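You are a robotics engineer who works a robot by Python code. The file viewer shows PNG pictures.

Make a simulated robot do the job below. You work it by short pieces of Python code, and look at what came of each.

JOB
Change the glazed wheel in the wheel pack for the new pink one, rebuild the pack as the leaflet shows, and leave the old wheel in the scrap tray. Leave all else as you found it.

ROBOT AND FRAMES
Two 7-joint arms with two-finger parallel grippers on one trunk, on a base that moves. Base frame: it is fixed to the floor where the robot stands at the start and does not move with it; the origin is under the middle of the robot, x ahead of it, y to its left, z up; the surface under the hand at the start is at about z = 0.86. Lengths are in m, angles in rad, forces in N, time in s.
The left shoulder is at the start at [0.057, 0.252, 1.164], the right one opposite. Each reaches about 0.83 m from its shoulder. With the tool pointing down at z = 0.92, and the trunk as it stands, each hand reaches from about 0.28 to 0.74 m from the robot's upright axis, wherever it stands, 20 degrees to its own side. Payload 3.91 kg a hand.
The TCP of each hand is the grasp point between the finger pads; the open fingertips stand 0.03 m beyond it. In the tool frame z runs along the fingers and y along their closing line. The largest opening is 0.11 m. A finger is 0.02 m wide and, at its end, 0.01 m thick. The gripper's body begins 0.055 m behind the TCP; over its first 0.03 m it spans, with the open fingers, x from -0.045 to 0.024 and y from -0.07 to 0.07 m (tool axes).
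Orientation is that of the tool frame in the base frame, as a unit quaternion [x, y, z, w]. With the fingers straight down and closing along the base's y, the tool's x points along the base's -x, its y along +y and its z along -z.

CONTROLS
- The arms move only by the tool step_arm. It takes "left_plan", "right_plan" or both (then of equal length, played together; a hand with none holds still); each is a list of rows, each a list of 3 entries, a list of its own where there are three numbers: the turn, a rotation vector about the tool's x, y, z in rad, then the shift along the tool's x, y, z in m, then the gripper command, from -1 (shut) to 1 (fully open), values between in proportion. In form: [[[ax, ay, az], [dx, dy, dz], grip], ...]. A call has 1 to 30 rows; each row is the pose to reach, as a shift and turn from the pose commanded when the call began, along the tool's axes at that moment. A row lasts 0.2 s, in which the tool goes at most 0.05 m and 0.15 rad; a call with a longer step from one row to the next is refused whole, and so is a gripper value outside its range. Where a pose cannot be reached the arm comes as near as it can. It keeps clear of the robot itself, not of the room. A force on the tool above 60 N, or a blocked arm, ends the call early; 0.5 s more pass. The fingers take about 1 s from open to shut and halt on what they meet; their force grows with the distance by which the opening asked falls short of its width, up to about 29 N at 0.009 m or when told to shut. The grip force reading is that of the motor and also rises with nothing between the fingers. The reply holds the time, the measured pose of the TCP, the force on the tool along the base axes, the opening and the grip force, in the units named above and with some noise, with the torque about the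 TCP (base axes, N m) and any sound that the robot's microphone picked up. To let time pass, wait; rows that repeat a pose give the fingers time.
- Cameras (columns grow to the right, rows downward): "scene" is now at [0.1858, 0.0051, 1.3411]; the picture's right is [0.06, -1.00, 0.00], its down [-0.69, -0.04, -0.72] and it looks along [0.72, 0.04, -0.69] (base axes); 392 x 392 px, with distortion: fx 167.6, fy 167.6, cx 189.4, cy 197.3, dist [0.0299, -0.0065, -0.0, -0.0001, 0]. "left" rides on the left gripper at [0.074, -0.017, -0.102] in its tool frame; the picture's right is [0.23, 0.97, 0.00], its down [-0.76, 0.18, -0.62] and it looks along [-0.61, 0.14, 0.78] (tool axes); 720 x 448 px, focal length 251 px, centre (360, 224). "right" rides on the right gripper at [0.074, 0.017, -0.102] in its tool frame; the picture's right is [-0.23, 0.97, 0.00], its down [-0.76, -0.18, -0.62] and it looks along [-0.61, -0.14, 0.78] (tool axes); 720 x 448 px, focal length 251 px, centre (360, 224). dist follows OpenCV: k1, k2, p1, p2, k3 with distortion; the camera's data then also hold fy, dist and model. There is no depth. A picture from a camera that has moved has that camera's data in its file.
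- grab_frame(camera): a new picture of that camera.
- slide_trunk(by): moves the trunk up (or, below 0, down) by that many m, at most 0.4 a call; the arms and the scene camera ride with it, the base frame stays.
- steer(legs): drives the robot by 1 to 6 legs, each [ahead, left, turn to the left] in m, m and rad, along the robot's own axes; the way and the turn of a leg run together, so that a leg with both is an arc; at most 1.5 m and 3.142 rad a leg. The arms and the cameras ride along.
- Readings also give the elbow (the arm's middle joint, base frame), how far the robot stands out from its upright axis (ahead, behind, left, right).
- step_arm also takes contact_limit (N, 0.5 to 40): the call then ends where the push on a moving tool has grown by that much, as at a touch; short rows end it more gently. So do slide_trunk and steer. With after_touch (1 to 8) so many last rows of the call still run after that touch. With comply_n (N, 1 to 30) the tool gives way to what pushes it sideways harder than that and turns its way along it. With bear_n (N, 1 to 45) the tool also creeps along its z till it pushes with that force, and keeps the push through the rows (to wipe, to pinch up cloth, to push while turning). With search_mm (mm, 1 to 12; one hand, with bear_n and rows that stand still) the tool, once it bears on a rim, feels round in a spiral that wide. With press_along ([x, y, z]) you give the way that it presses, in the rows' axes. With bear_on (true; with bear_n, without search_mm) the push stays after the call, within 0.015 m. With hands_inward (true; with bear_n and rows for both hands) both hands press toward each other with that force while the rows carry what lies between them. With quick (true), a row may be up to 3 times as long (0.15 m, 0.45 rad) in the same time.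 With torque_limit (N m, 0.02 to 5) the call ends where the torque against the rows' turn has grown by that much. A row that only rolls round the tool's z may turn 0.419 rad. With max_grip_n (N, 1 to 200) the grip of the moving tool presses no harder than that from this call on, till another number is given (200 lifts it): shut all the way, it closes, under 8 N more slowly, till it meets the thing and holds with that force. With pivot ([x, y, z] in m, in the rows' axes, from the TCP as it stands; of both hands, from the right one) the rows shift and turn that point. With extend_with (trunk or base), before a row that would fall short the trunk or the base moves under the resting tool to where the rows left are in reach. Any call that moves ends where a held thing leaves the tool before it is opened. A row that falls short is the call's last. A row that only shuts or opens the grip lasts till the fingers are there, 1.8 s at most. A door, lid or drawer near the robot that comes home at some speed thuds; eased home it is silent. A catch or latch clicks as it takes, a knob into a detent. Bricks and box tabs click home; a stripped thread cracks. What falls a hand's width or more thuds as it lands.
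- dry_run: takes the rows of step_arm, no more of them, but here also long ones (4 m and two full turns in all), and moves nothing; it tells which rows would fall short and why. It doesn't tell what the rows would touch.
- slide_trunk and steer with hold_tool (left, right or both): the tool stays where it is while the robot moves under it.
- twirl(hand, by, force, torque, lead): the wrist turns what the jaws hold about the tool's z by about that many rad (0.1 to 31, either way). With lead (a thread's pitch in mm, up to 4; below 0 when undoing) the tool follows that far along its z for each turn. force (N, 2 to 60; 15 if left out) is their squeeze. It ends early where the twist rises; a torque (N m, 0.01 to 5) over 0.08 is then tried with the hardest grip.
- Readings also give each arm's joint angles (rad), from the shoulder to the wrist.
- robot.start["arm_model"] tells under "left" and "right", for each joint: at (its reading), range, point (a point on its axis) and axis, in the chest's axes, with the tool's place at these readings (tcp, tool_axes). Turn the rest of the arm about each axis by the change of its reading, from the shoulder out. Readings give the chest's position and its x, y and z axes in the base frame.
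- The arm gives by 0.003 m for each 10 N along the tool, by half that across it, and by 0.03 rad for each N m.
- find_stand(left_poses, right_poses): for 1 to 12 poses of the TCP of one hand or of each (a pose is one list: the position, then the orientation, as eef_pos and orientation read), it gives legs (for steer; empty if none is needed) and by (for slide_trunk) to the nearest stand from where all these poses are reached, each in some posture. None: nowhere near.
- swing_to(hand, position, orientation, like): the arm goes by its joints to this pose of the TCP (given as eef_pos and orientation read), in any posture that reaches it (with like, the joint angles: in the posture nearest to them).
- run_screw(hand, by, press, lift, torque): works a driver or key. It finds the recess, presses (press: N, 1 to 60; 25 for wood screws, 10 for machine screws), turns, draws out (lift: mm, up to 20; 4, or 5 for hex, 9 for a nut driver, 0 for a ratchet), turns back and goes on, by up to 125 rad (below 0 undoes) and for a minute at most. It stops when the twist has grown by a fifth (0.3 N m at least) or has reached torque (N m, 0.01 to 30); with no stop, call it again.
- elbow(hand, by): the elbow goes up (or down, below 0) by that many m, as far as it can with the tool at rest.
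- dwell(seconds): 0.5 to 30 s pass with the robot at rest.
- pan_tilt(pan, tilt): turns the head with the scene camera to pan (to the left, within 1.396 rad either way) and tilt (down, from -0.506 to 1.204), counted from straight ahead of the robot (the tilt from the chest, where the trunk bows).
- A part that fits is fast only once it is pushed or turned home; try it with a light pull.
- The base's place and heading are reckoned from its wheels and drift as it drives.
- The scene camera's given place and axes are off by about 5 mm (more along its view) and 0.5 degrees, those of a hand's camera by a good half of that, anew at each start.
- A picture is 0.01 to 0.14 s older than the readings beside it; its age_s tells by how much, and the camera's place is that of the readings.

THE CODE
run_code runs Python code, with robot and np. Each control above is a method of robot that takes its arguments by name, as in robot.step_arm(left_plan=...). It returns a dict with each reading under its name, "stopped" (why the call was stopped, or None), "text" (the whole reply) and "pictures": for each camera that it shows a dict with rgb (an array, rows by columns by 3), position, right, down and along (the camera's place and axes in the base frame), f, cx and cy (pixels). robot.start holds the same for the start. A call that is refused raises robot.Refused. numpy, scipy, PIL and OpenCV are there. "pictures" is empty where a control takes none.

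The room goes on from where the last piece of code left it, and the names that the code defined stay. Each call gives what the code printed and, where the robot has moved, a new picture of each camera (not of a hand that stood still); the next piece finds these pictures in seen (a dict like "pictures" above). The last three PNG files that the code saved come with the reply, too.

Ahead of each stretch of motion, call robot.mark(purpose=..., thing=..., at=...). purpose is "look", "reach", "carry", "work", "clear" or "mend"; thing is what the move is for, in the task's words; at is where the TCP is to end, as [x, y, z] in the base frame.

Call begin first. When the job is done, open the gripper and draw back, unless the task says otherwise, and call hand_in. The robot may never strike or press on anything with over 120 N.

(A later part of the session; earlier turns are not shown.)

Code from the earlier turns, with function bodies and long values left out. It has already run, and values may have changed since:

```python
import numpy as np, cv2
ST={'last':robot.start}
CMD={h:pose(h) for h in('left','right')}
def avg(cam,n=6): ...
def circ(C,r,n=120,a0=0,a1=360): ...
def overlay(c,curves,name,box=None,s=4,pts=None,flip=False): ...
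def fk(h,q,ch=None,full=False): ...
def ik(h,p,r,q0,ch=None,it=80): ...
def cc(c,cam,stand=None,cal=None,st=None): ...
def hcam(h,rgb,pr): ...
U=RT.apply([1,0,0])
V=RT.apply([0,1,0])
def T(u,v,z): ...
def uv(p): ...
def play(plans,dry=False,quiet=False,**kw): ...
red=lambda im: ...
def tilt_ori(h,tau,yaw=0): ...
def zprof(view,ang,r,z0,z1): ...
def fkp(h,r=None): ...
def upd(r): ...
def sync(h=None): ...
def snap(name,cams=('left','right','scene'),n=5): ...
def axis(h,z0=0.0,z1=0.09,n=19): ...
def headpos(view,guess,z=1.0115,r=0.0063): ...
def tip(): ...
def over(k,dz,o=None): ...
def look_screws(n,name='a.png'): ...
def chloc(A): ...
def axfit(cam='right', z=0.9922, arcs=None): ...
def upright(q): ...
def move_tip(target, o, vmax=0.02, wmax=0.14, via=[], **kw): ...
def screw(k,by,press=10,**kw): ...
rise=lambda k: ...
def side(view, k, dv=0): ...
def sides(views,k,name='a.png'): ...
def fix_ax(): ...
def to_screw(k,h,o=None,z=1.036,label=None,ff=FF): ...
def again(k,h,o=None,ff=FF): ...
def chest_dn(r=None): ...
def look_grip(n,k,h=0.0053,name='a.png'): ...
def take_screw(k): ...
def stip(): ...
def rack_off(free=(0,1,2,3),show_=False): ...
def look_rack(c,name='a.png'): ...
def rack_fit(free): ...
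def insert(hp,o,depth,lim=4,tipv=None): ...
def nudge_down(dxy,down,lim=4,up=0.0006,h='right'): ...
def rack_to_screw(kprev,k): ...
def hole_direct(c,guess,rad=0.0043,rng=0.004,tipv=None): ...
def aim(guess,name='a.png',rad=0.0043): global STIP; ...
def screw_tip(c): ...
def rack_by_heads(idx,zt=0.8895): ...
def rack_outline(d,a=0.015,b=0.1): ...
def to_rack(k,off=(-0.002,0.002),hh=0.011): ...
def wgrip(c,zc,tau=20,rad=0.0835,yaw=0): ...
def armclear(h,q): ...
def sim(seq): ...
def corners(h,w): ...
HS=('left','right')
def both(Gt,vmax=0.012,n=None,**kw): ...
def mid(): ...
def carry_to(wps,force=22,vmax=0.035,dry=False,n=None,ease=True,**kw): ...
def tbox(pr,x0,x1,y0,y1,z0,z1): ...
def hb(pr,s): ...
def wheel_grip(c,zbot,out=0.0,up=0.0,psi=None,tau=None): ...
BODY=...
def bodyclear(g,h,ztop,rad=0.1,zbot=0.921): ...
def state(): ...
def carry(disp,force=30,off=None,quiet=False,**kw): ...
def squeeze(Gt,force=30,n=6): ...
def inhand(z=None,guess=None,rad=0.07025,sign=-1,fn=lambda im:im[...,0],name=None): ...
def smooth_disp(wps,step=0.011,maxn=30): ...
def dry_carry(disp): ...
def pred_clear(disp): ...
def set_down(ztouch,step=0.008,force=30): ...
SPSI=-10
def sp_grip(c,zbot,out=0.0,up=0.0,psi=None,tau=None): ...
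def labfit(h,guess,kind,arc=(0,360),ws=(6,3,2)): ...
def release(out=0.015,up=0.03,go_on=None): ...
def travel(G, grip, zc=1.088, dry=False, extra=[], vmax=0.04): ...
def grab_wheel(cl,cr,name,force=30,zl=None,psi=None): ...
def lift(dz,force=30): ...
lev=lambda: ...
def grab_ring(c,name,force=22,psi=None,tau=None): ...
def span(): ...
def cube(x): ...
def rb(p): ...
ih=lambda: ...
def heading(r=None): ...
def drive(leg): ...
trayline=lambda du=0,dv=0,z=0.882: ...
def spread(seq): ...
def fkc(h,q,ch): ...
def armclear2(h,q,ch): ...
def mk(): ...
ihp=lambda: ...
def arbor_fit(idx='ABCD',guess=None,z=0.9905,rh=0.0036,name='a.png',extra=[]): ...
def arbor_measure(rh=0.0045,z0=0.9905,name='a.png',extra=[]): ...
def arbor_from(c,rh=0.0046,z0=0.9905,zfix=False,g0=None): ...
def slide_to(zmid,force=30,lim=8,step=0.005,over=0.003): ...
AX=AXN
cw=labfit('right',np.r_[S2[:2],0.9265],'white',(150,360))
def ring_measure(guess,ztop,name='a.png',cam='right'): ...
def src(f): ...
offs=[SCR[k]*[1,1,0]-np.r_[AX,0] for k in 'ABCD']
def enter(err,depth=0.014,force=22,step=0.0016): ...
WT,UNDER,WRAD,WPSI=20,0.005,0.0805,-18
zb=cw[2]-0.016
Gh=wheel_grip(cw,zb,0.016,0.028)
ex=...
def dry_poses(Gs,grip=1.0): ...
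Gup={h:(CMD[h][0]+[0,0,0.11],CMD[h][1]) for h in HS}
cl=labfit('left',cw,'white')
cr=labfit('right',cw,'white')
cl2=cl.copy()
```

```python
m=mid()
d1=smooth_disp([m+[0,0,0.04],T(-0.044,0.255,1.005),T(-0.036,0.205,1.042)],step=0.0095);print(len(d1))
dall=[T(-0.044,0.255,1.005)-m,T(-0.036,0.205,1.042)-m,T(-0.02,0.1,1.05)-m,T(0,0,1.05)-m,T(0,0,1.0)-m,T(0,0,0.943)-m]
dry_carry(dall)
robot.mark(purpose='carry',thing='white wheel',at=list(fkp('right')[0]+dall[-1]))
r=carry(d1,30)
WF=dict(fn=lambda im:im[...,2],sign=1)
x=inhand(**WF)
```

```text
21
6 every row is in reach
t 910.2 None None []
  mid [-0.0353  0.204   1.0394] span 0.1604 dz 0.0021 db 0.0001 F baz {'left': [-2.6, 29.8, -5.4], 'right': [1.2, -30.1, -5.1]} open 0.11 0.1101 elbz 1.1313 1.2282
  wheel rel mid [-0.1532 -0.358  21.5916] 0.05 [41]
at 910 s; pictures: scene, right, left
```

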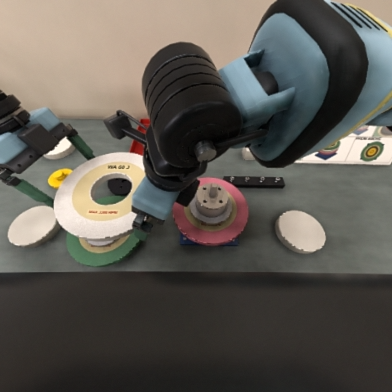

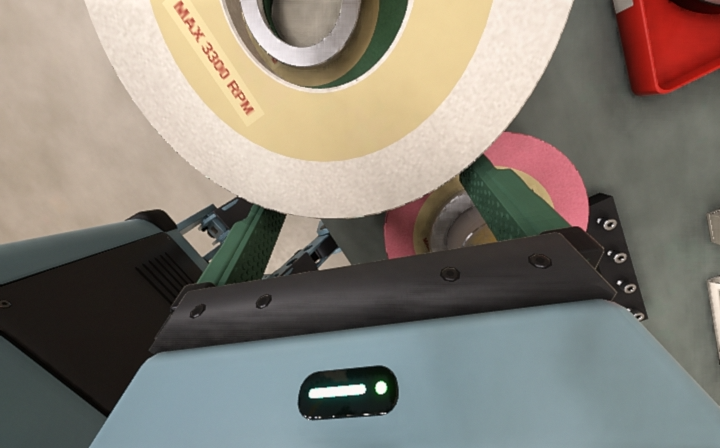

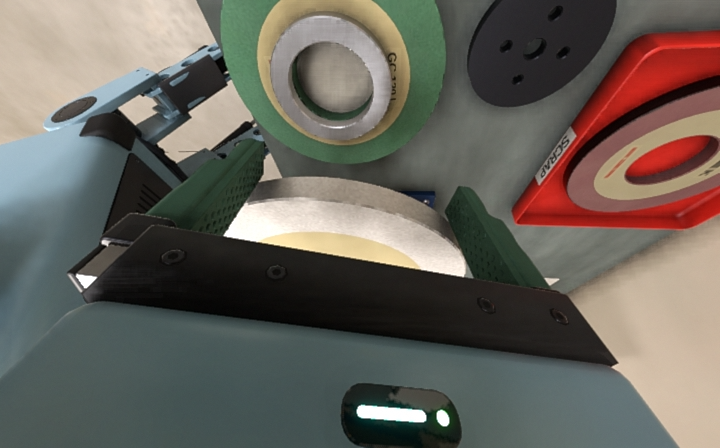

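```python
cg=labfit('left',np.r_[cw[:2],0.899],'green')
rel=x-mid();o=-rel*[1,1,0]+U*0.0005
d=smooth_disp([T(-0.02,0.11,1.052)+o,T(-0.003,0.018,1.048)+o,T(0,0,1.03)+o,T(0,0,0.991)+o]);print(len(d),np.linalg.norm(np.diff(d,axis=0),axis=1).max())
r=carry(d,30)
x=inhand(**WF)
c=cc(hcam('right',avg('right',6)['rgb'],fkp('right')),'right');ar=arbor_from(c,z0=0.990,zfix=True);print('arbor',uv(ar),'wheel-arbor',(x-ar)*1000)
overlay(c,[circ(ar+o_,0.0046,16) for o_ in offs]+[circ(ar,0.0375,80),circ(x,0.07025,100),circ(x,0.0385,80)],'a.png',(200,0,480,180),4)
```

```text
left green [-0.0466  0.2747  0.8994] 0.07 [74]
27 0.012314951824424889
t 916.0 None None []
  mid [0.001  0.001  0.9909] span 0.1598 dz -0.0023 db 0.0004 F baz {'left': [-1.5, 29.7, -5.1], 'right': [1.5, -31.2, -4.4]} open 0.1099 0.1101 elbz 1.0973 1.1667
  wheel rel mid [-0.008   0.0587 21.7376] 0.06 [42]
arbor [0.0008 0.0007] wheel-arbor [ 0.3  0.3 22.6]
at 916 s; pictures: scene, right, left, a.png
```

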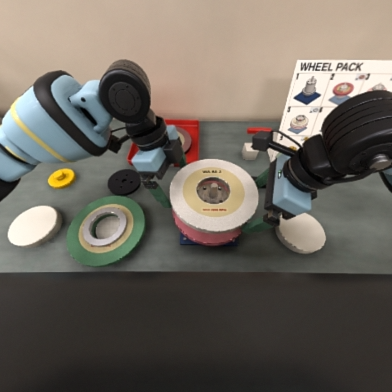

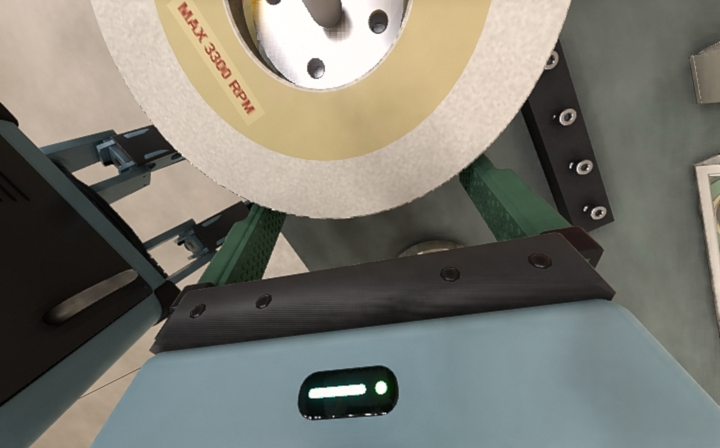

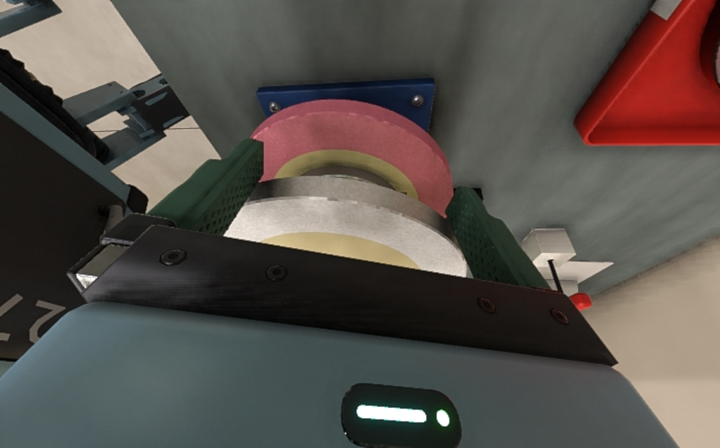

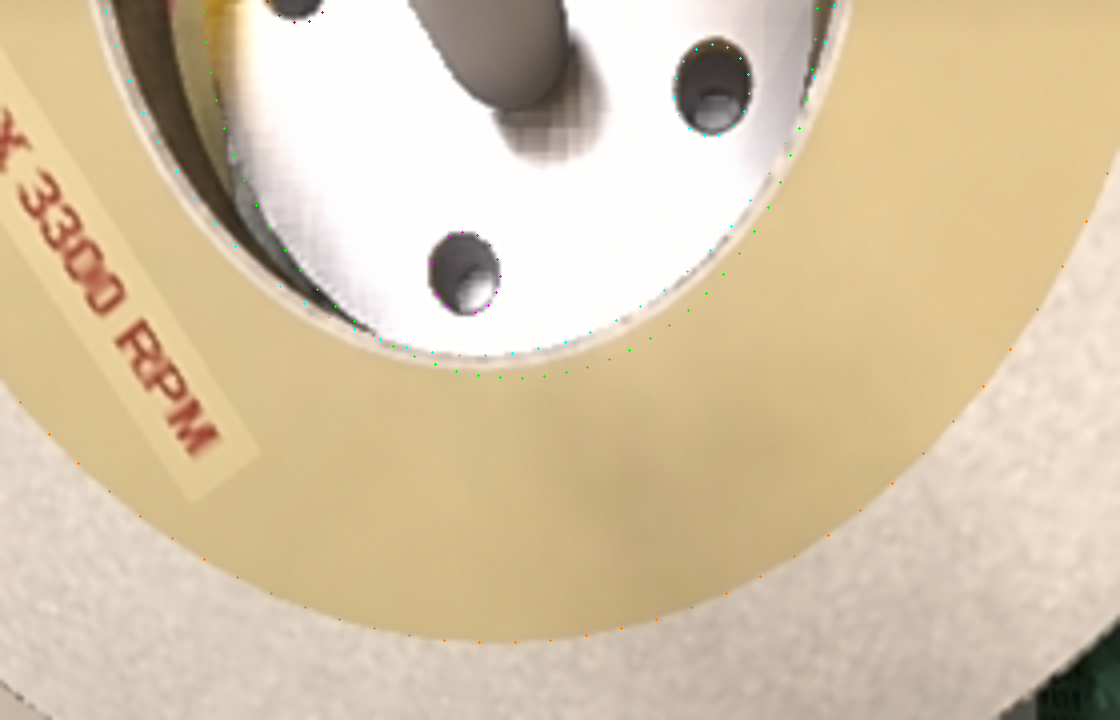

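```python
r=enter(x-ar,0.014,30)
if not r['stopped']:
    r=slide_to(0.9433,30,lim=9)
x=inhand(**WF);print(x[2])
```

```text
t 918.3 None None []
  mid [ 0.0007 -0.0001  0.977 ] span 0.1598 dz 0.001 db 0.0011 F baz {'left': [-2.0, 29.6, -5.0], 'right': [2.1, -29.6, -4.2]} open 0.11 0.1101 elbz 1.0904 1.16
t 921.0 stopped in row 11 (left hand): the force on the tool changed by as much as was asked; the commanded pose now lies on the row's line, as far along as the tool got None []
  mid [0.0013 0.0003 0.9436] span 0.1613 dz 0.0021 db -0.0002 F baz {'left': [1.0, 1.6, 1.1], 'right': [-0.6, -3.3, -1.0]} open 0.1099 0.1087 elbz 1.0746 1.14
  wheel rel mid [ 0.2665 -0.528  21.7628] 0.04 [41]
0.9654
at 921 s; pictures: scene, right, left
```

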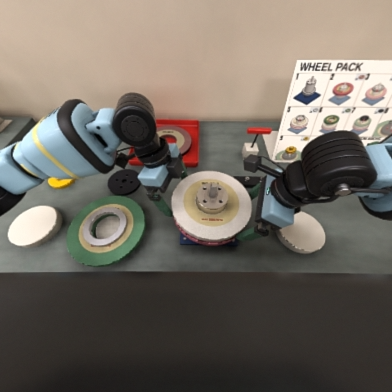

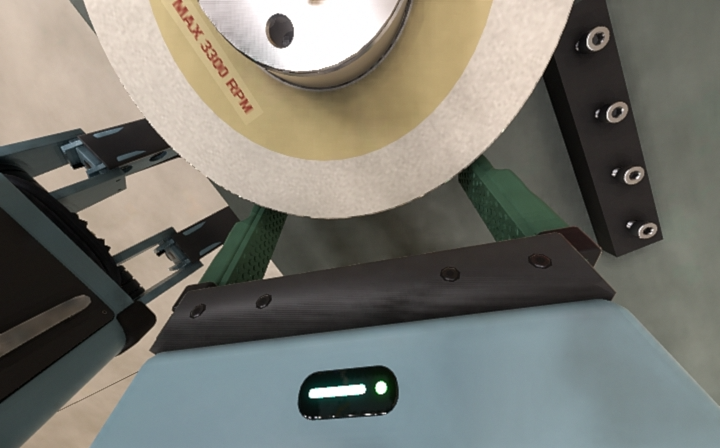

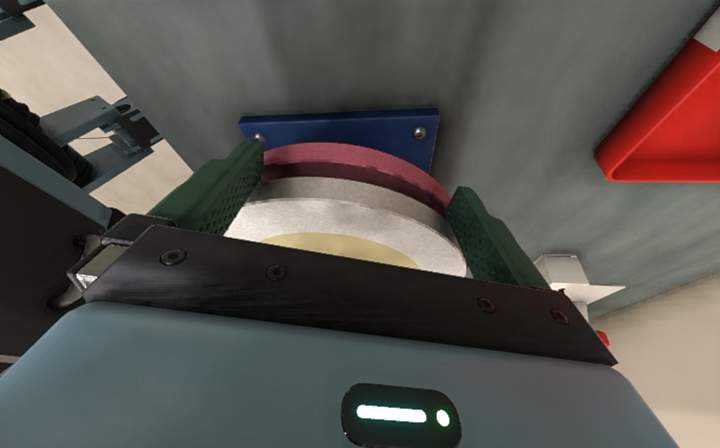

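```python
Gh=sp_grip(cg,0.8994,0.009,0.012)
for h in HS:
    q=np.array(ST['last'][h+'_joint angles'])
    for g in [{h:(CMD[h][0]+[0,0,0.11],CMD[h][1])},sp_grip(T(-0.02,0.14,0),1.05,0.016),sp_grip(cg,1.05,0.016),Gh,sp_grip(cg,0.8994)]:
        q,er,el=ik(h,g[h][0],g[h][1],q)
    print(h,q.round(2),np.round(er,4),armclear(h,q)[0])
travel(Gh,0.0,dry=True,extra=[sp_grip(cg,0.8994,-0.002)])
robot.mark(purpose='clear',thing='white wheel',at=list(fkp('right')[0]+[0,0,0.03]))
r=spread([(0.005,0.0),(0.011,0.001),(0.014,0.008),(0.015,0.022)])
F=[np.linalg.norm(r[h+'_force']) for h in HS];assert max(F)<3 and not r['stopped']
robot.mark(purpose='reach',thing='upper spacer',at=list(Gh['right'][0]))
r=travel(Gh,0.0);ST['psi']=SPSI;state()
print([armclear(h,np.array(ST['last'][h+'_joint angles']))[0] for h in HS])
cg2=labfit('right',cg,'green');cs=ring_measure(cg2,cg2[2]+0.012)
```

```text
left [ 1.4   1.2  -1.09  2.27  1.48 -1.53 -0.76] 0.0 0.227
right [ 1.96 -0.15 -1.7   1.66 -1.68  1.31  0.45] 0.0 0.049
every row is in reach
None None
  mid [ 0.0003 -0.0003  0.9657] span 0.1888 dz 0.0025 db 0.0019 F baz {'left': [0.2, 0.2, 0.4], 'right': [-1.0, 0.3, -0.4]} open 0.1099 0.1086 elbz 1.0901 1.1507
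None None
  mid [-0.0465  0.2761  0.9157] span 0.1151 dz 0.0009 db -0.0024 F baz {'left': [0.5, -0.1, -0.2], 'right': [0.3, 0.3, 0.6]} open 0.0548 0.0555 elbz 1.1123 1.1672
[np.float64(0.243), np.float64(0.057)]
   right green [-0.0464  0.2759  0.8992] 0.05 [54]
  ring [-0.0474  0.2771] 0.2 [86]
at 926 s; pictures: scene, right, left, a.png
```

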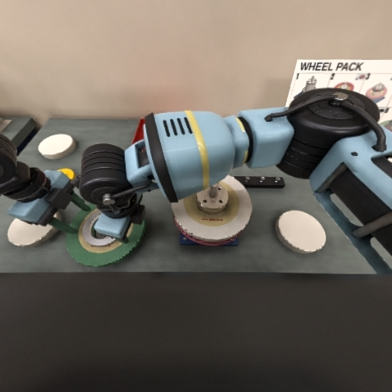

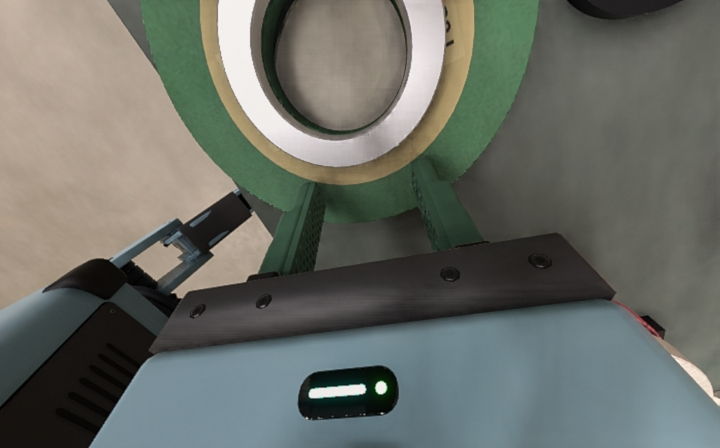

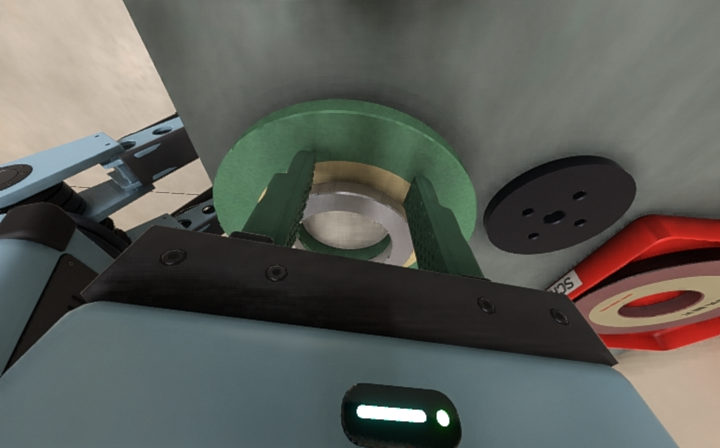

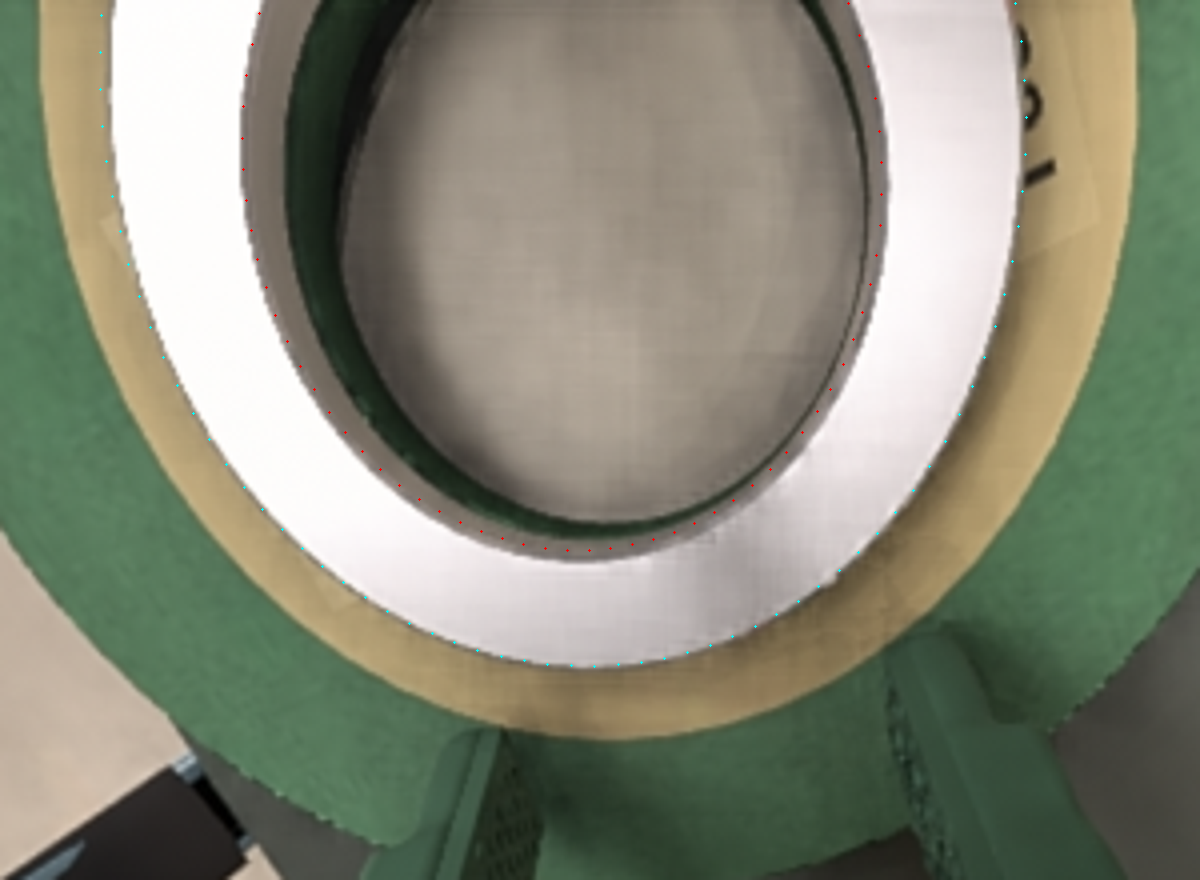

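```python
c0=np.r_[(cs[:2]*0.5+cg2[:2]*0.5),cg2[2]]
r=grab_ring(c0,'upper spacer')
m=mid();x=ring_measure(m,m[2]+0.0052,name='a.png');rel=x-m;print('rel',rel*1000)
```

```text
stopped in row 6 (left hand): the force on the tool changed by as much as was asked; the commanded pose now lies on the row's line, as far along as the tool got
  mid [-0.0468  0.276   0.9051] span 0.0997 dz 0.0004 db 0.0012 F baz {'left': [-0.3, 0.7, 0.8], 'right': [-0.2, -0.5, 0.6]} open 0.0547 0.0555 elbz 1.1084 1.1621
t 928.8 None None []
  mid [-0.0465  0.2771  0.9045] span 0.0942 dz 0.0001 db -0.0005 F baz {'left': [-0.8, 23.5, 2.6], 'right': [1.6, -21.1, 4.0]} open 0.0554 0.0558 elbz 1.1066 1.1605
  ring [-0.0472  0.2765] 0.25 [90]
rel [-0.8431 -0.4299  5.1663]
at 929 s; pictures: scene, right, left, a.png
```

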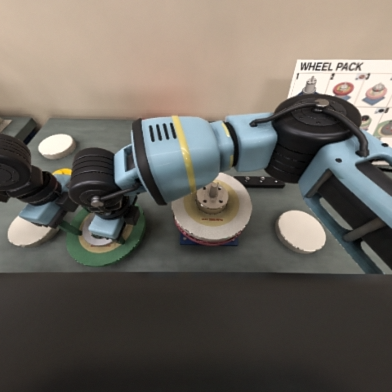

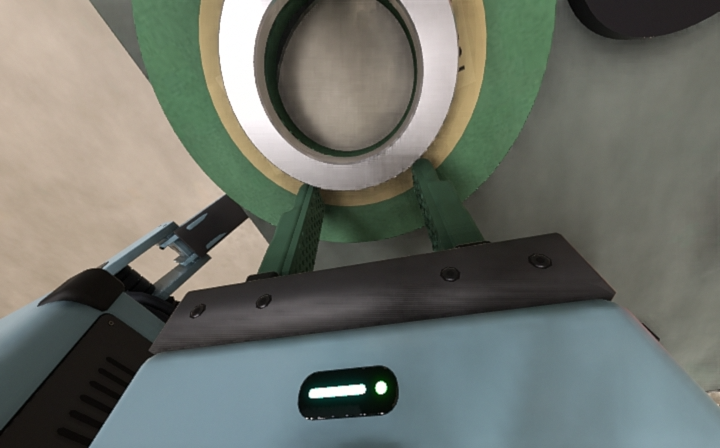

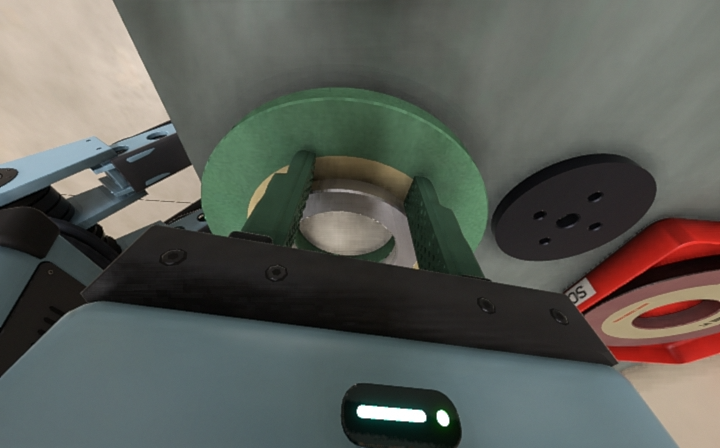

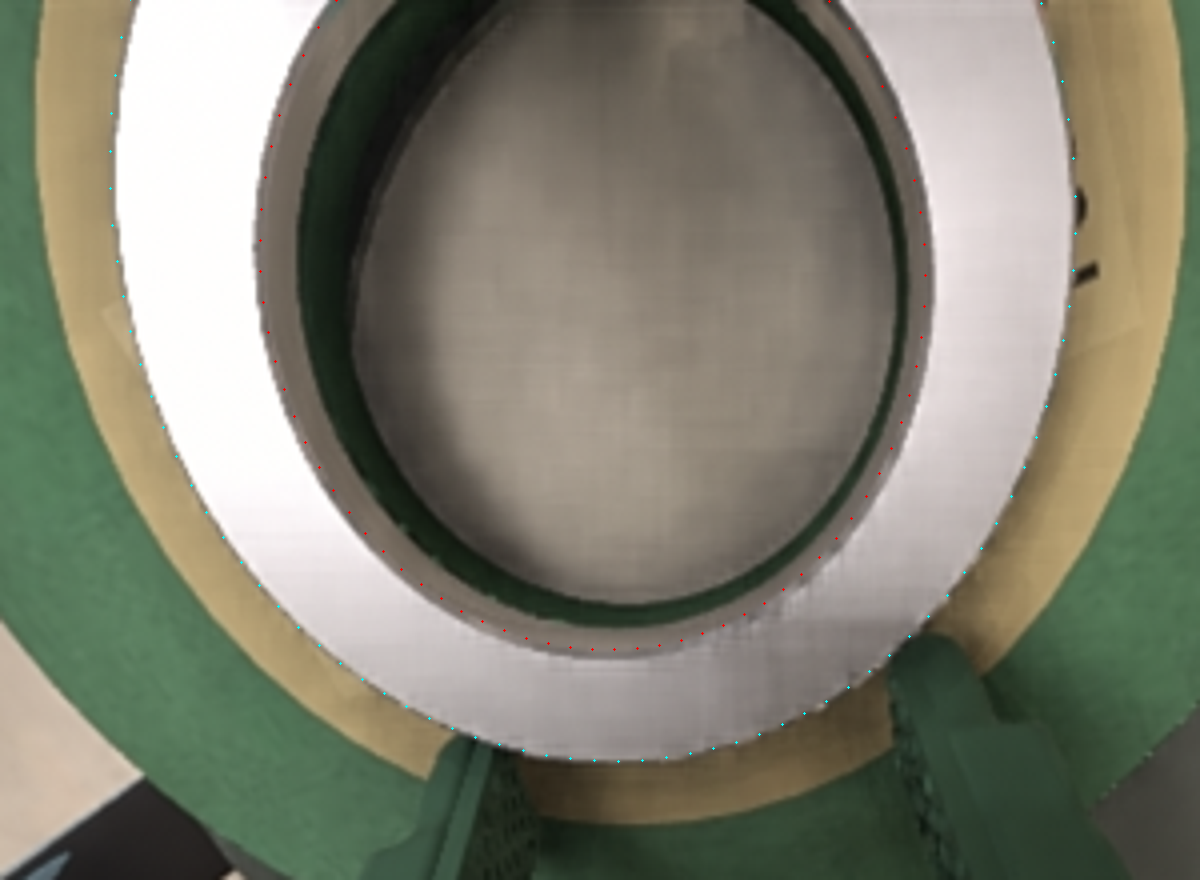

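```python
m=mid();o=U*0.0003
robot.mark(purpose='carry',thing='upper spacer',at=list(fkp('right')[0]+T(0,0,0.971)-m))
d1=smooth_disp([m+[0,0,0.04],T(-0.044,0.255,1.012),T(-0.036,0.205,1.046)]);print(len(d1))
r=carry(d1,22)
F=[abs(np.array(r[h+'_force'])@V) for h in HS];assert min(F)>15 and not r['stopped'] and span()>0.09
cgl=labfit('left',cg2,'green')
d=smooth_disp([T(-0.02,0.11,1.053)+o,T(-0.003,0.018,1.05)+o,T(0,0,1.033)+o,T(0,0,1.002)+o]);print(len(d))
r=carry(d,22)
m=mid();x=ring_measure(m+rel,m[2]+0.0052,name=None)
c=cc(hcam('right',avg('right',6)['rgb'],fkp('right')),'right');ar=arbor_from(c,z0=0.990,zfix=True);print('arbor',uv(ar),'ring-arbor',(x-ar)*1000)
overlay(c,[circ(ar+o_,0.0046,16) for o_ in offs]+[circ(ar,0.0375,80),circ(x,0.055,100),circ(x,0.0385,80)],'a.png',(200,0,480,210),4)
```

```text
19
t 933.1 None None []
  mid [-0.036   0.2049  1.0452] span 0.0938 dz 0.0006 db -0.001 F baz {'left': [-0.4, 19.3, -0.2], 'right': [0.4, -19.5, -1.3]} open 0.0556 0.0565 elbz 1.1422 1.2325
   left green [-0.0462  0.2755  0.8993] 0.05 [69]
26
t 938.6 None None []
  mid [ 0.0013 -0.0002  1.0024] span 0.0934 dz 0.0009 db -0.0001 F baz {'left': [-0.1, 21.3, -1.3], 'right': [0.4, -21.1, -0.3]} open 0.0554 0.0562 elbz 1.127 1.1788
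  ring [ 0.0004 -0.0005] 0.34 [85]
arbor [-0.0001  0.0001] ring-arbor [ 0.4 -0.7 17.6]
at 939 s; pictures: scene, right, left, a.png
```

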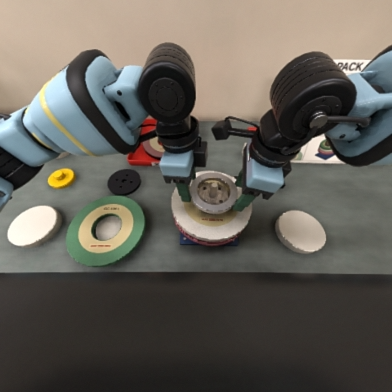

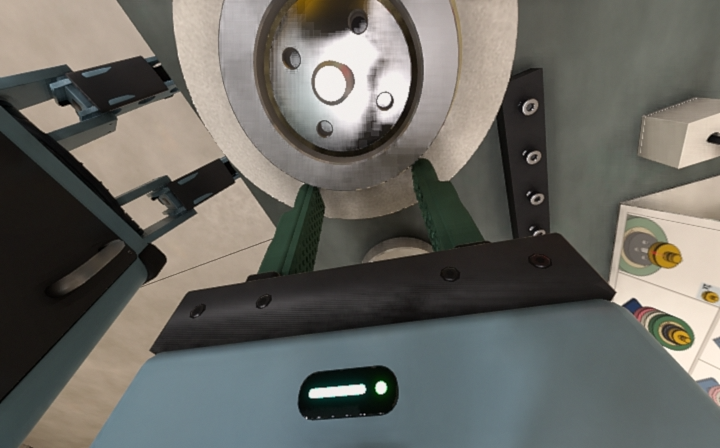

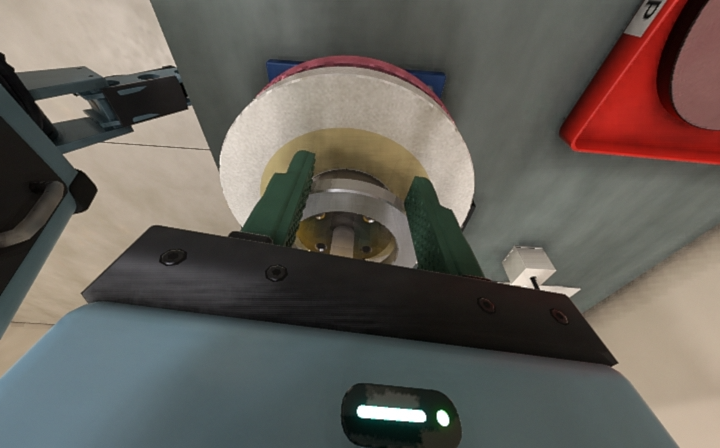

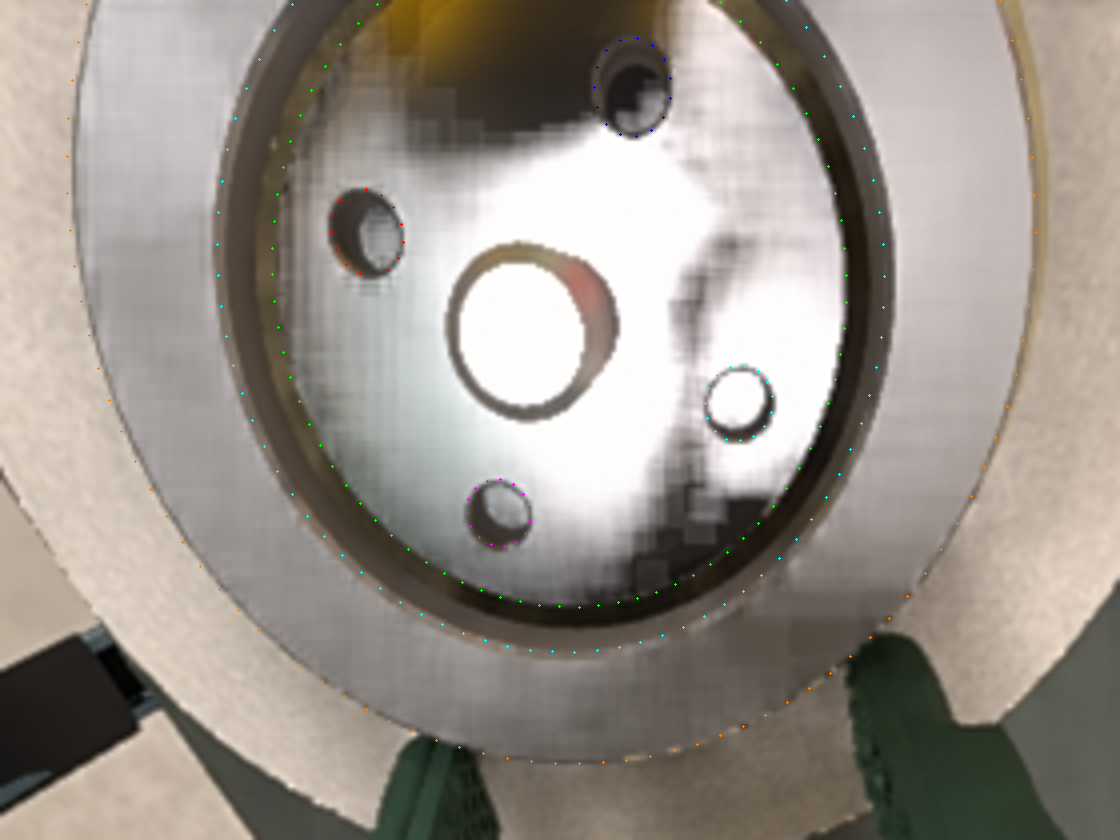

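```python
x=ring_measure(m+rel,m[2]+0.0065,name=None);print((x-ar)*1000)
r=enter(x-ar,0.014,22)
if not r['stopped']:
    r=slide_to(0.9712,22,lim=7)
```

```text
ring [ 0.0008 -0.    ] 0.32 [75]
[ 0.9 -0.3 18.9]
t 940.9 None None []
  mid [ 0.0002 -0.0002  0.9881] span 0.094 dz -0.0002 db 0.0 F baz {'left': [-0.3, 20.8, -0.1], 'right': [0.2, -20.3, -0.9]} open 0.0552 0.056 elbz 1.1205 1.1712
t 943.0 stopped in row 8 (left hand): the force on the tool changed by as much as was asked; the commanded pose now lies on the row's line, as far along as the tool got None []
  mid [ 0.0004 -0.0002  0.9706] span 0.0949 dz -0.0 db -0.0005 F baz {'left': [0.3, 2.5, -0.4], 'right': [-0.6, -2.3, -0.6]} open 0.055 0.0553 elbz 1.1035 1.1601
at 943 s; pictures: scene, right, left
```

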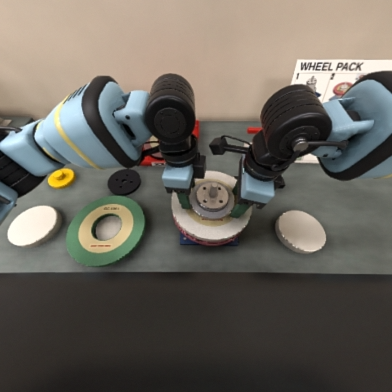

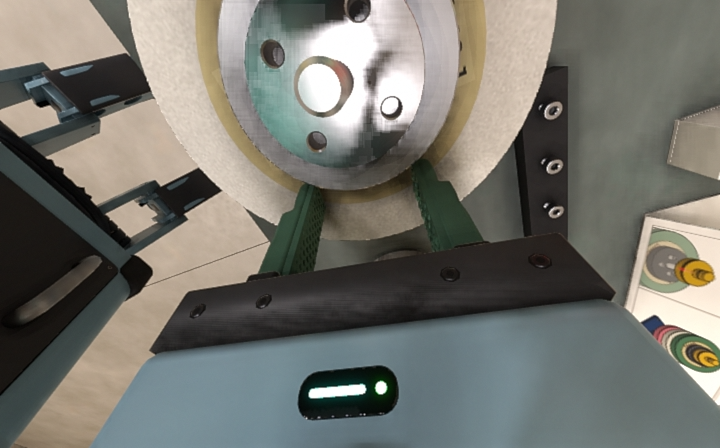

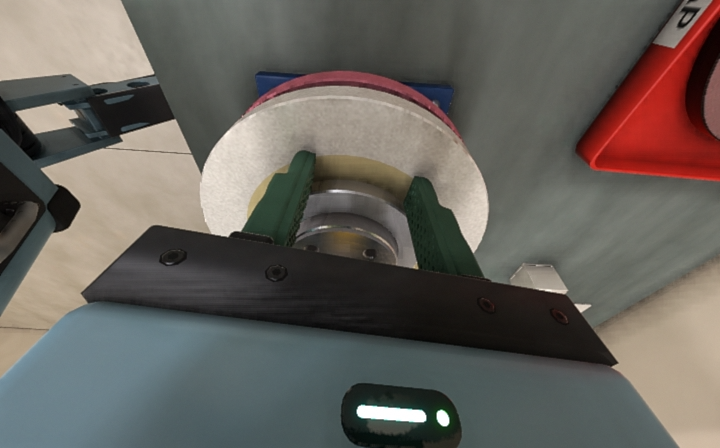

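```python
cgm=np.r_[(cgl[:2]+cg2[:2])/2,0.8992];zb=cgm[2]-0.016
for out,up in((0.016,0.028),(0.012,0.028),(0.011,0.008),(0.005,0),(0,0),(0,0.05),(0.012,0.06),(0.012,0.09)):
    g=wheel_grip(cgm,zb,out,up);print(out,up,bodyclear(g['right'],'right',0.9655))
Gh=wheel_grip(cgm,zb,0.012,0.028)
for h in HS:
    q=np.array(ST['last'][h+'_joint angles'])
    for g in [{h:(CMD[h][0]+[0,0,0.09],CMD[h][1])},wheel_grip(T(-0.02,0.14,0),1.05,0.016),wheel_grip(cgm,1.05,0.016),Gh,wheel_grip(cgm,zb,0.005)]:
        q,er,el=ik(h,g[h][0],g[h][1],q);print(h,q.round(2),np.round(er,4),armclear(h,q))
travel(Gh,1.0,dry=True,extra=[wheel_grip(cgm,zb,-0.003)])
print(BODY.min(0),BODY.max(0))
```

```text
0.016 0.028 0.0181
0.012 0.028 0.0209
0.011 0.008 0.0162
0.005 0 0.0187
0 0 0.0222
0 0.05 0.0403
0.012 0.06 0.0351
0.012 0.09 0.0586
left [ 1.92  0.25 -1.16  1.83  1.64 -1.85 -0.18] 0.0 (np.float64(0.187), array([0.68, 0.47, 1.16]), array([0.66, 0.19, 1.28]))
left [ 1.68  0.85 -0.92  2.02  1.82 -1.77 -0.72] 0.0 (np.float64(0.265), array([0.62, 0.67, 1.11]), array([0.73, 0.41, 1.25]))
left [ 1.56  1.23 -0.81  2.01  1.93 -1.8  -1.07] 0.0 (np.float64(0.332), array([0.53, 0.76, 1.13]), array([0.73, 0.55, 1.25]))
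left [ 1.27  1.26 -0.93  2.04  1.7  -1.49 -1.21] 0.0 (np.float64(0.295), array([0.51, 0.76, 1.1 ]), array([0.73, 0.54, 1.11]))
left [ 1.22  1.25 -0.96  2.03  1.65 -1.44 -1.21] 0.0 (np.float64(0.281), array([0.51, 0.76, 1.09]), array([0.72, 0.54, 1.08]))
right [ 2.1   0.67 -1.34  2.14 -1.34  1.66  0.13] 0.0 (np.float64(0.193), array([ 0.49, -0.25,  1.21]), array([0.59, 0.03, 1.28]))
right [ 2.06  0.51 -1.36  2.28 -1.54  1.42  0.56] 0.0 (np.float64(0.164), array([ 0.52, -0.21,  1.2 ]), array([0.54, 0.1 , 1.25]))
right [ 2.11  0.07 -1.42  2.01 -1.62  1.4   0.74] 0.0001 (np.float64(0.144), array([ 0.58, -0.07,  1.21]), array([0.55, 0.23, 1.25]))
right [ 1.9   0.06 -1.69  2.01 -1.94  1.24  0.78] 0.0 (np.float64(0.04), array([ 0.58, -0.07,  1.14]), array([0.55, 0.24, 1.11]))
right [ 1.86  0.04 -1.74  1.97 -2.    1.2   0.78] 0.0 (np.float64(0.02), array([ 0.58, -0.06,  1.12]), array([0.55, 0.24, 1.08]))
every row is in reach
[-0.045 -0.072 -0.15 ] [ 0.042  0.072 -0.03 ]
at 943 s; pictures: scene
```

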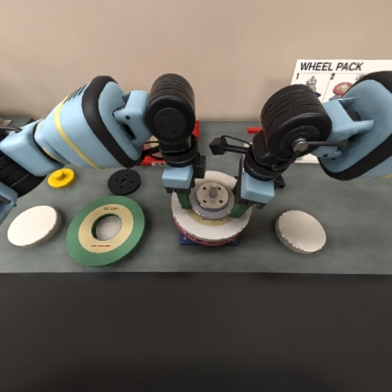

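```python
robot.mark(purpose='clear',thing='upper spacer',at=list(fkp('right')[0]+[0,0,0.02]))
r=spread([(0.004,0.0005),(0.009,0.004),(0.011,0.014)])
F=[np.linalg.norm(r[h+'_force']) for h in HS];assert max(F)<3 and not r['stopped']
robot.mark(purpose='reach',thing='green wheel',at=list(Gh['right'][0]))
r=travel(Gh,1.0);ST['psi']=WPSI;state()
print([armclear(h,np.array(ST['last'][h+'_joint angles'])) for h in HS])
cl=labfit('left',cgm,'green');cr=labfit('right',cgm,'green')
pred_clear([np.array([0,0,-0.028])])
```

```text
None None
  mid [-0.      0.0003  0.9851] span 0.1145 dz 0.0006 db 0.0004 F baz {'left': [-0.1, 0.2, -0.6], 'right': [0.5, 0.7, -0.1]} open 0.055 0.0553 elbz 1.1175 1.1668
None None
  mid [-0.0453  0.2758  0.9053] span 0.1848 dz -0.0018 db 0.0001 F baz {'left': [1.0, -0.2, 0.5], 'right': [0.2, -0.8, 0.4]} open 0.1097 0.1101 elbz 1.1174 1.1391
[(np.float64(0.295), array([0.51, 0.77, 1.12]), array([0.73, 0.54, 1.11])), (np.float64(0.039), array([ 0.58, -0.07,  1.13]), array([0.55, 0.24, 1.11]))]
   left green [-0.0469  0.2745  0.8997] 0.06 [50]
   right green [-0.0464  0.2768  0.899 ] 0.04 [42]
left [ 1.39  1.28 -1.16  2.01  1.69 -1.37 -1.25] (np.float64(0.287), array([0.52, 0.76, 1.11]), array([0.73, 0.54, 1.08]))
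right [ 1.85  0.06 -1.74  1.99 -2.01  1.21  0.78] (np.float64(0.02), array([ 0.58, -0.07,  1.12]), array([0.55, 0.24, 1.08]))
at 947 s; pictures: scene, right, left
```

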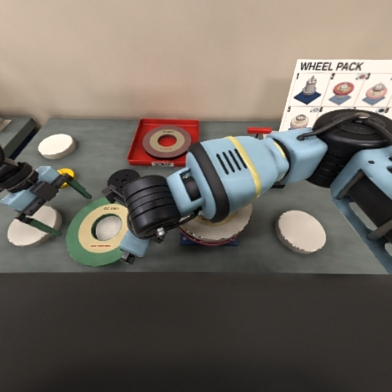

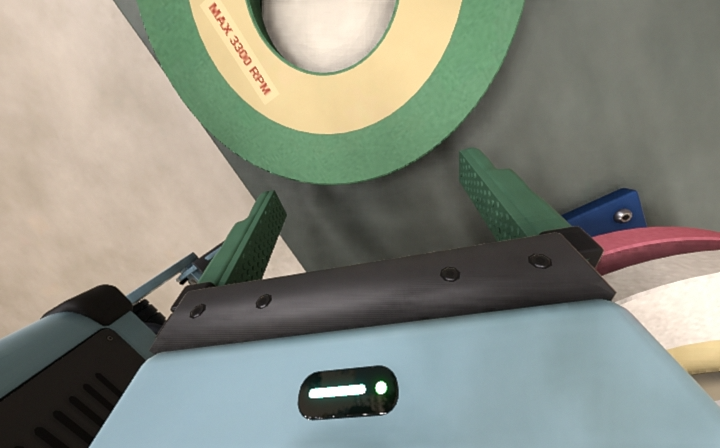

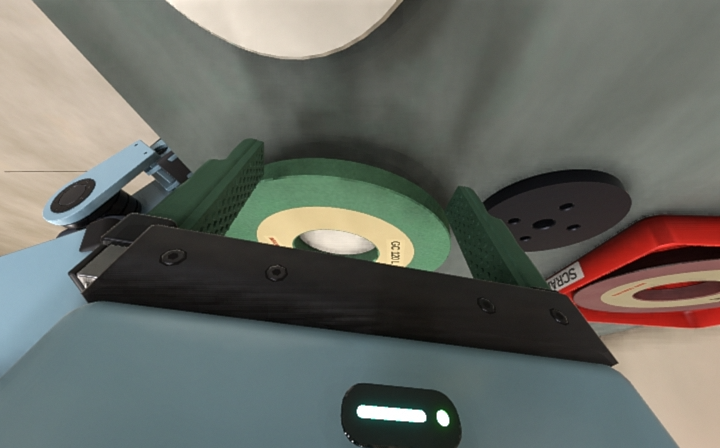

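```python
cl2=cl.copy();cl2[:2]=(cl[:2]*0.7+cr[:2]*0.3)
r=grab_wheel(cl2,cr,'green wheel')
print([armclear(h,np.array(ST['last'][h+'_joint angles']))[0] for h in HS])
x=inhand()
```

```text
mid [-0.0474  0.2763  0.8793] span 0.17 dz 0.0018 db -0.0004 F baz {'left': [-0.2, 0.8, 0.7], 'right': [-0.7, -0.5, -0.2]} open 0.1097 0.1101 elbz 1.1129 1.118
t 950.2 None None []
  mid [-0.0462  0.2766  0.8779] span 0.1611 dz 0.0019 db 0.0 F baz {'left': [-1.1, 28.9, 0.3], 'right': [0.1, -31.5, 3.7]} open 0.1101 0.1099 elbz 1.1064 1.118
[np.float64(0.272), np.float64(0.018)]
  wheel rel mid [-0.4765 -0.3258 20.4492] 0.05 [41]
at 950 s; pictures: scene, right, left
```

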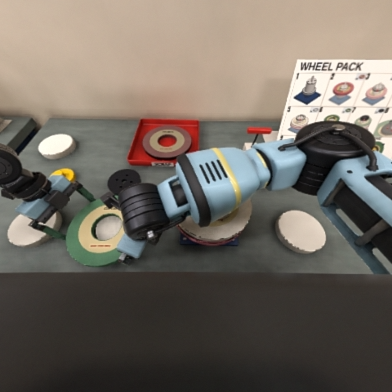

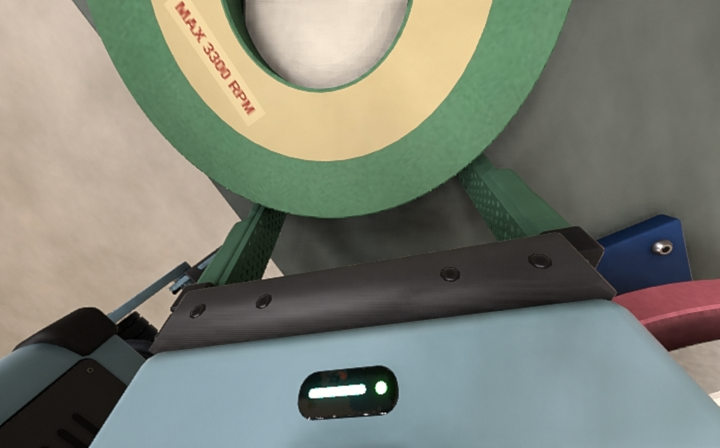

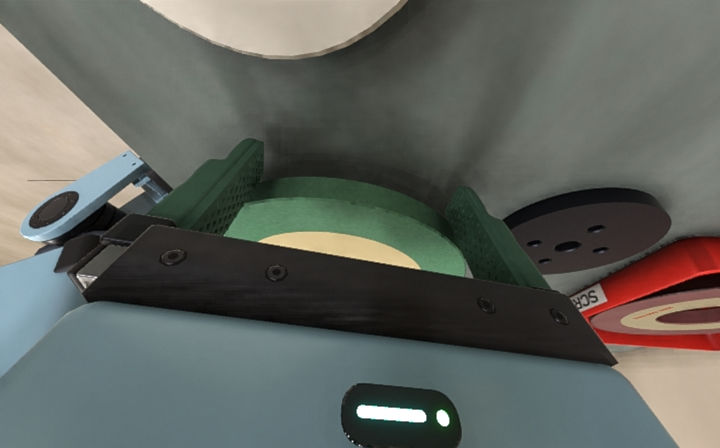

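```python
m=mid()
d1=smooth_disp([m+[0,0,0.04],m+[0,0,0.085],T(-0.044,0.258,1.012),T(-0.036,0.205,1.044)],step=0.0095);print(len(d1))
robot.mark(purpose='carry',thing='green wheel',at=list(fkp('right')[0]+T(0,0,0.971)-m))
r=carry(d1,30)
x=inhand()
snap('fl',('left',))
```

```text
25
t 955.6 None None []
  mid [-0.0358  0.2042  1.0417] span 0.16 dz 0.0019 db -0.0006 F baz {'left': [-1.1, 29.9, -5.2], 'right': [1.5, -29.8, -4.6]} open 0.1102 0.11 elbz 1.131 1.2006
  wheel rel mid [-0.0179 -0.0307 21.0305] 0.04 [41]
at 956 s; pictures: scene, right, left
```

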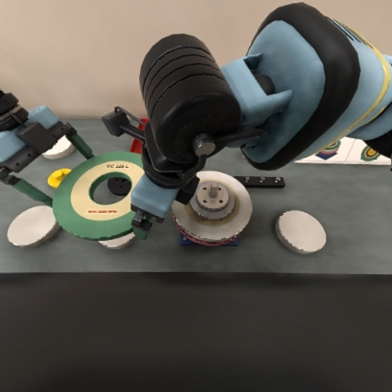

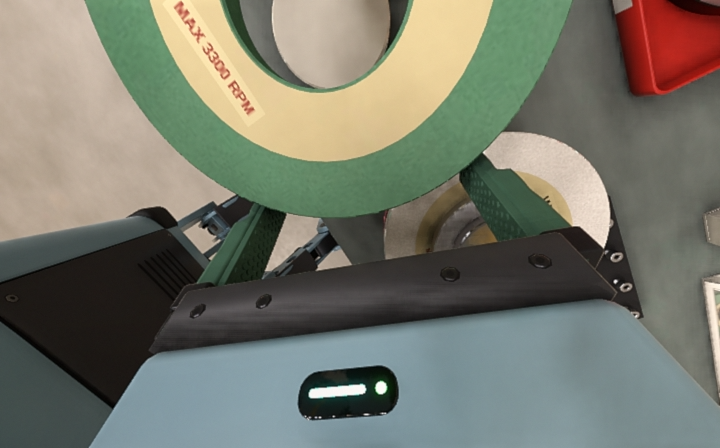

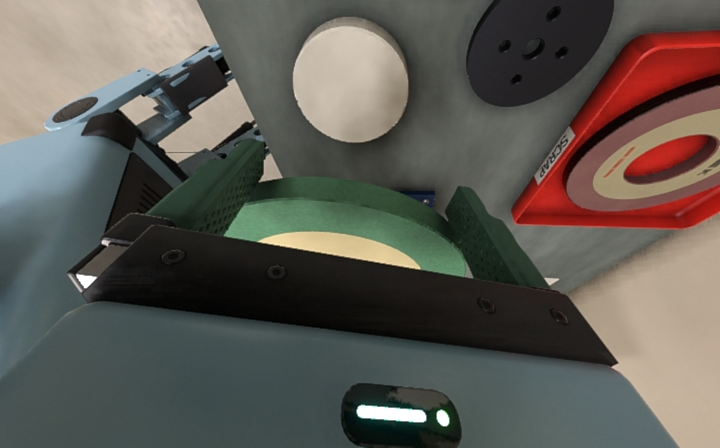

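```python
rel=x-mid();o=-rel*[1,1,0]+U*0.0002
d=smooth_disp([T(-0.02,0.11,1.052)+o,T(-0.003,0.018,1.048)+o,T(0,0,1.03)+o,T(0,0,0.991)+o]);print(len(d),np.linalg.norm(np.diff(d,axis=0),axis=1).max())
r=carry(d,30)
x=inhand()
c=cc(hcam('right',avg('right',6)['rgb'],fkp('right')),'right');ar=arbor_from(c,z0=0.990,zfix=True);print('arbor',uv(ar),'wheel-arbor',(x-ar)*1000)
overlay(c,[circ(ar+o_,0.0046,16) for o_ in offs]+[circ(ar,0.0375,80),circ(x,0.07025,100),circ(x,0.0385,80)],'a.png',(200,0,480,180),4)
```

```text
27 0.012325022882008008
t 961.4 None None []
  mid [0.0007 0.0005 0.9909] span 0.1606 dz -0.0014 db 0.0001 F baz {'left': [-1.2, 30.1, -4.9], 'right': [1.1, -30.8, -4.7]} open 0.1101 0.1099 elbz 1.0991 1.1452
  wheel rel mid [-0.2987 -0.0833 21.1896] 0.05 [42]
arbor [0.0003 0.0002] wheel-arbor [ 0.2  0.2 22.1]
at 961 s; pictures: scene, right, left, a.png
```

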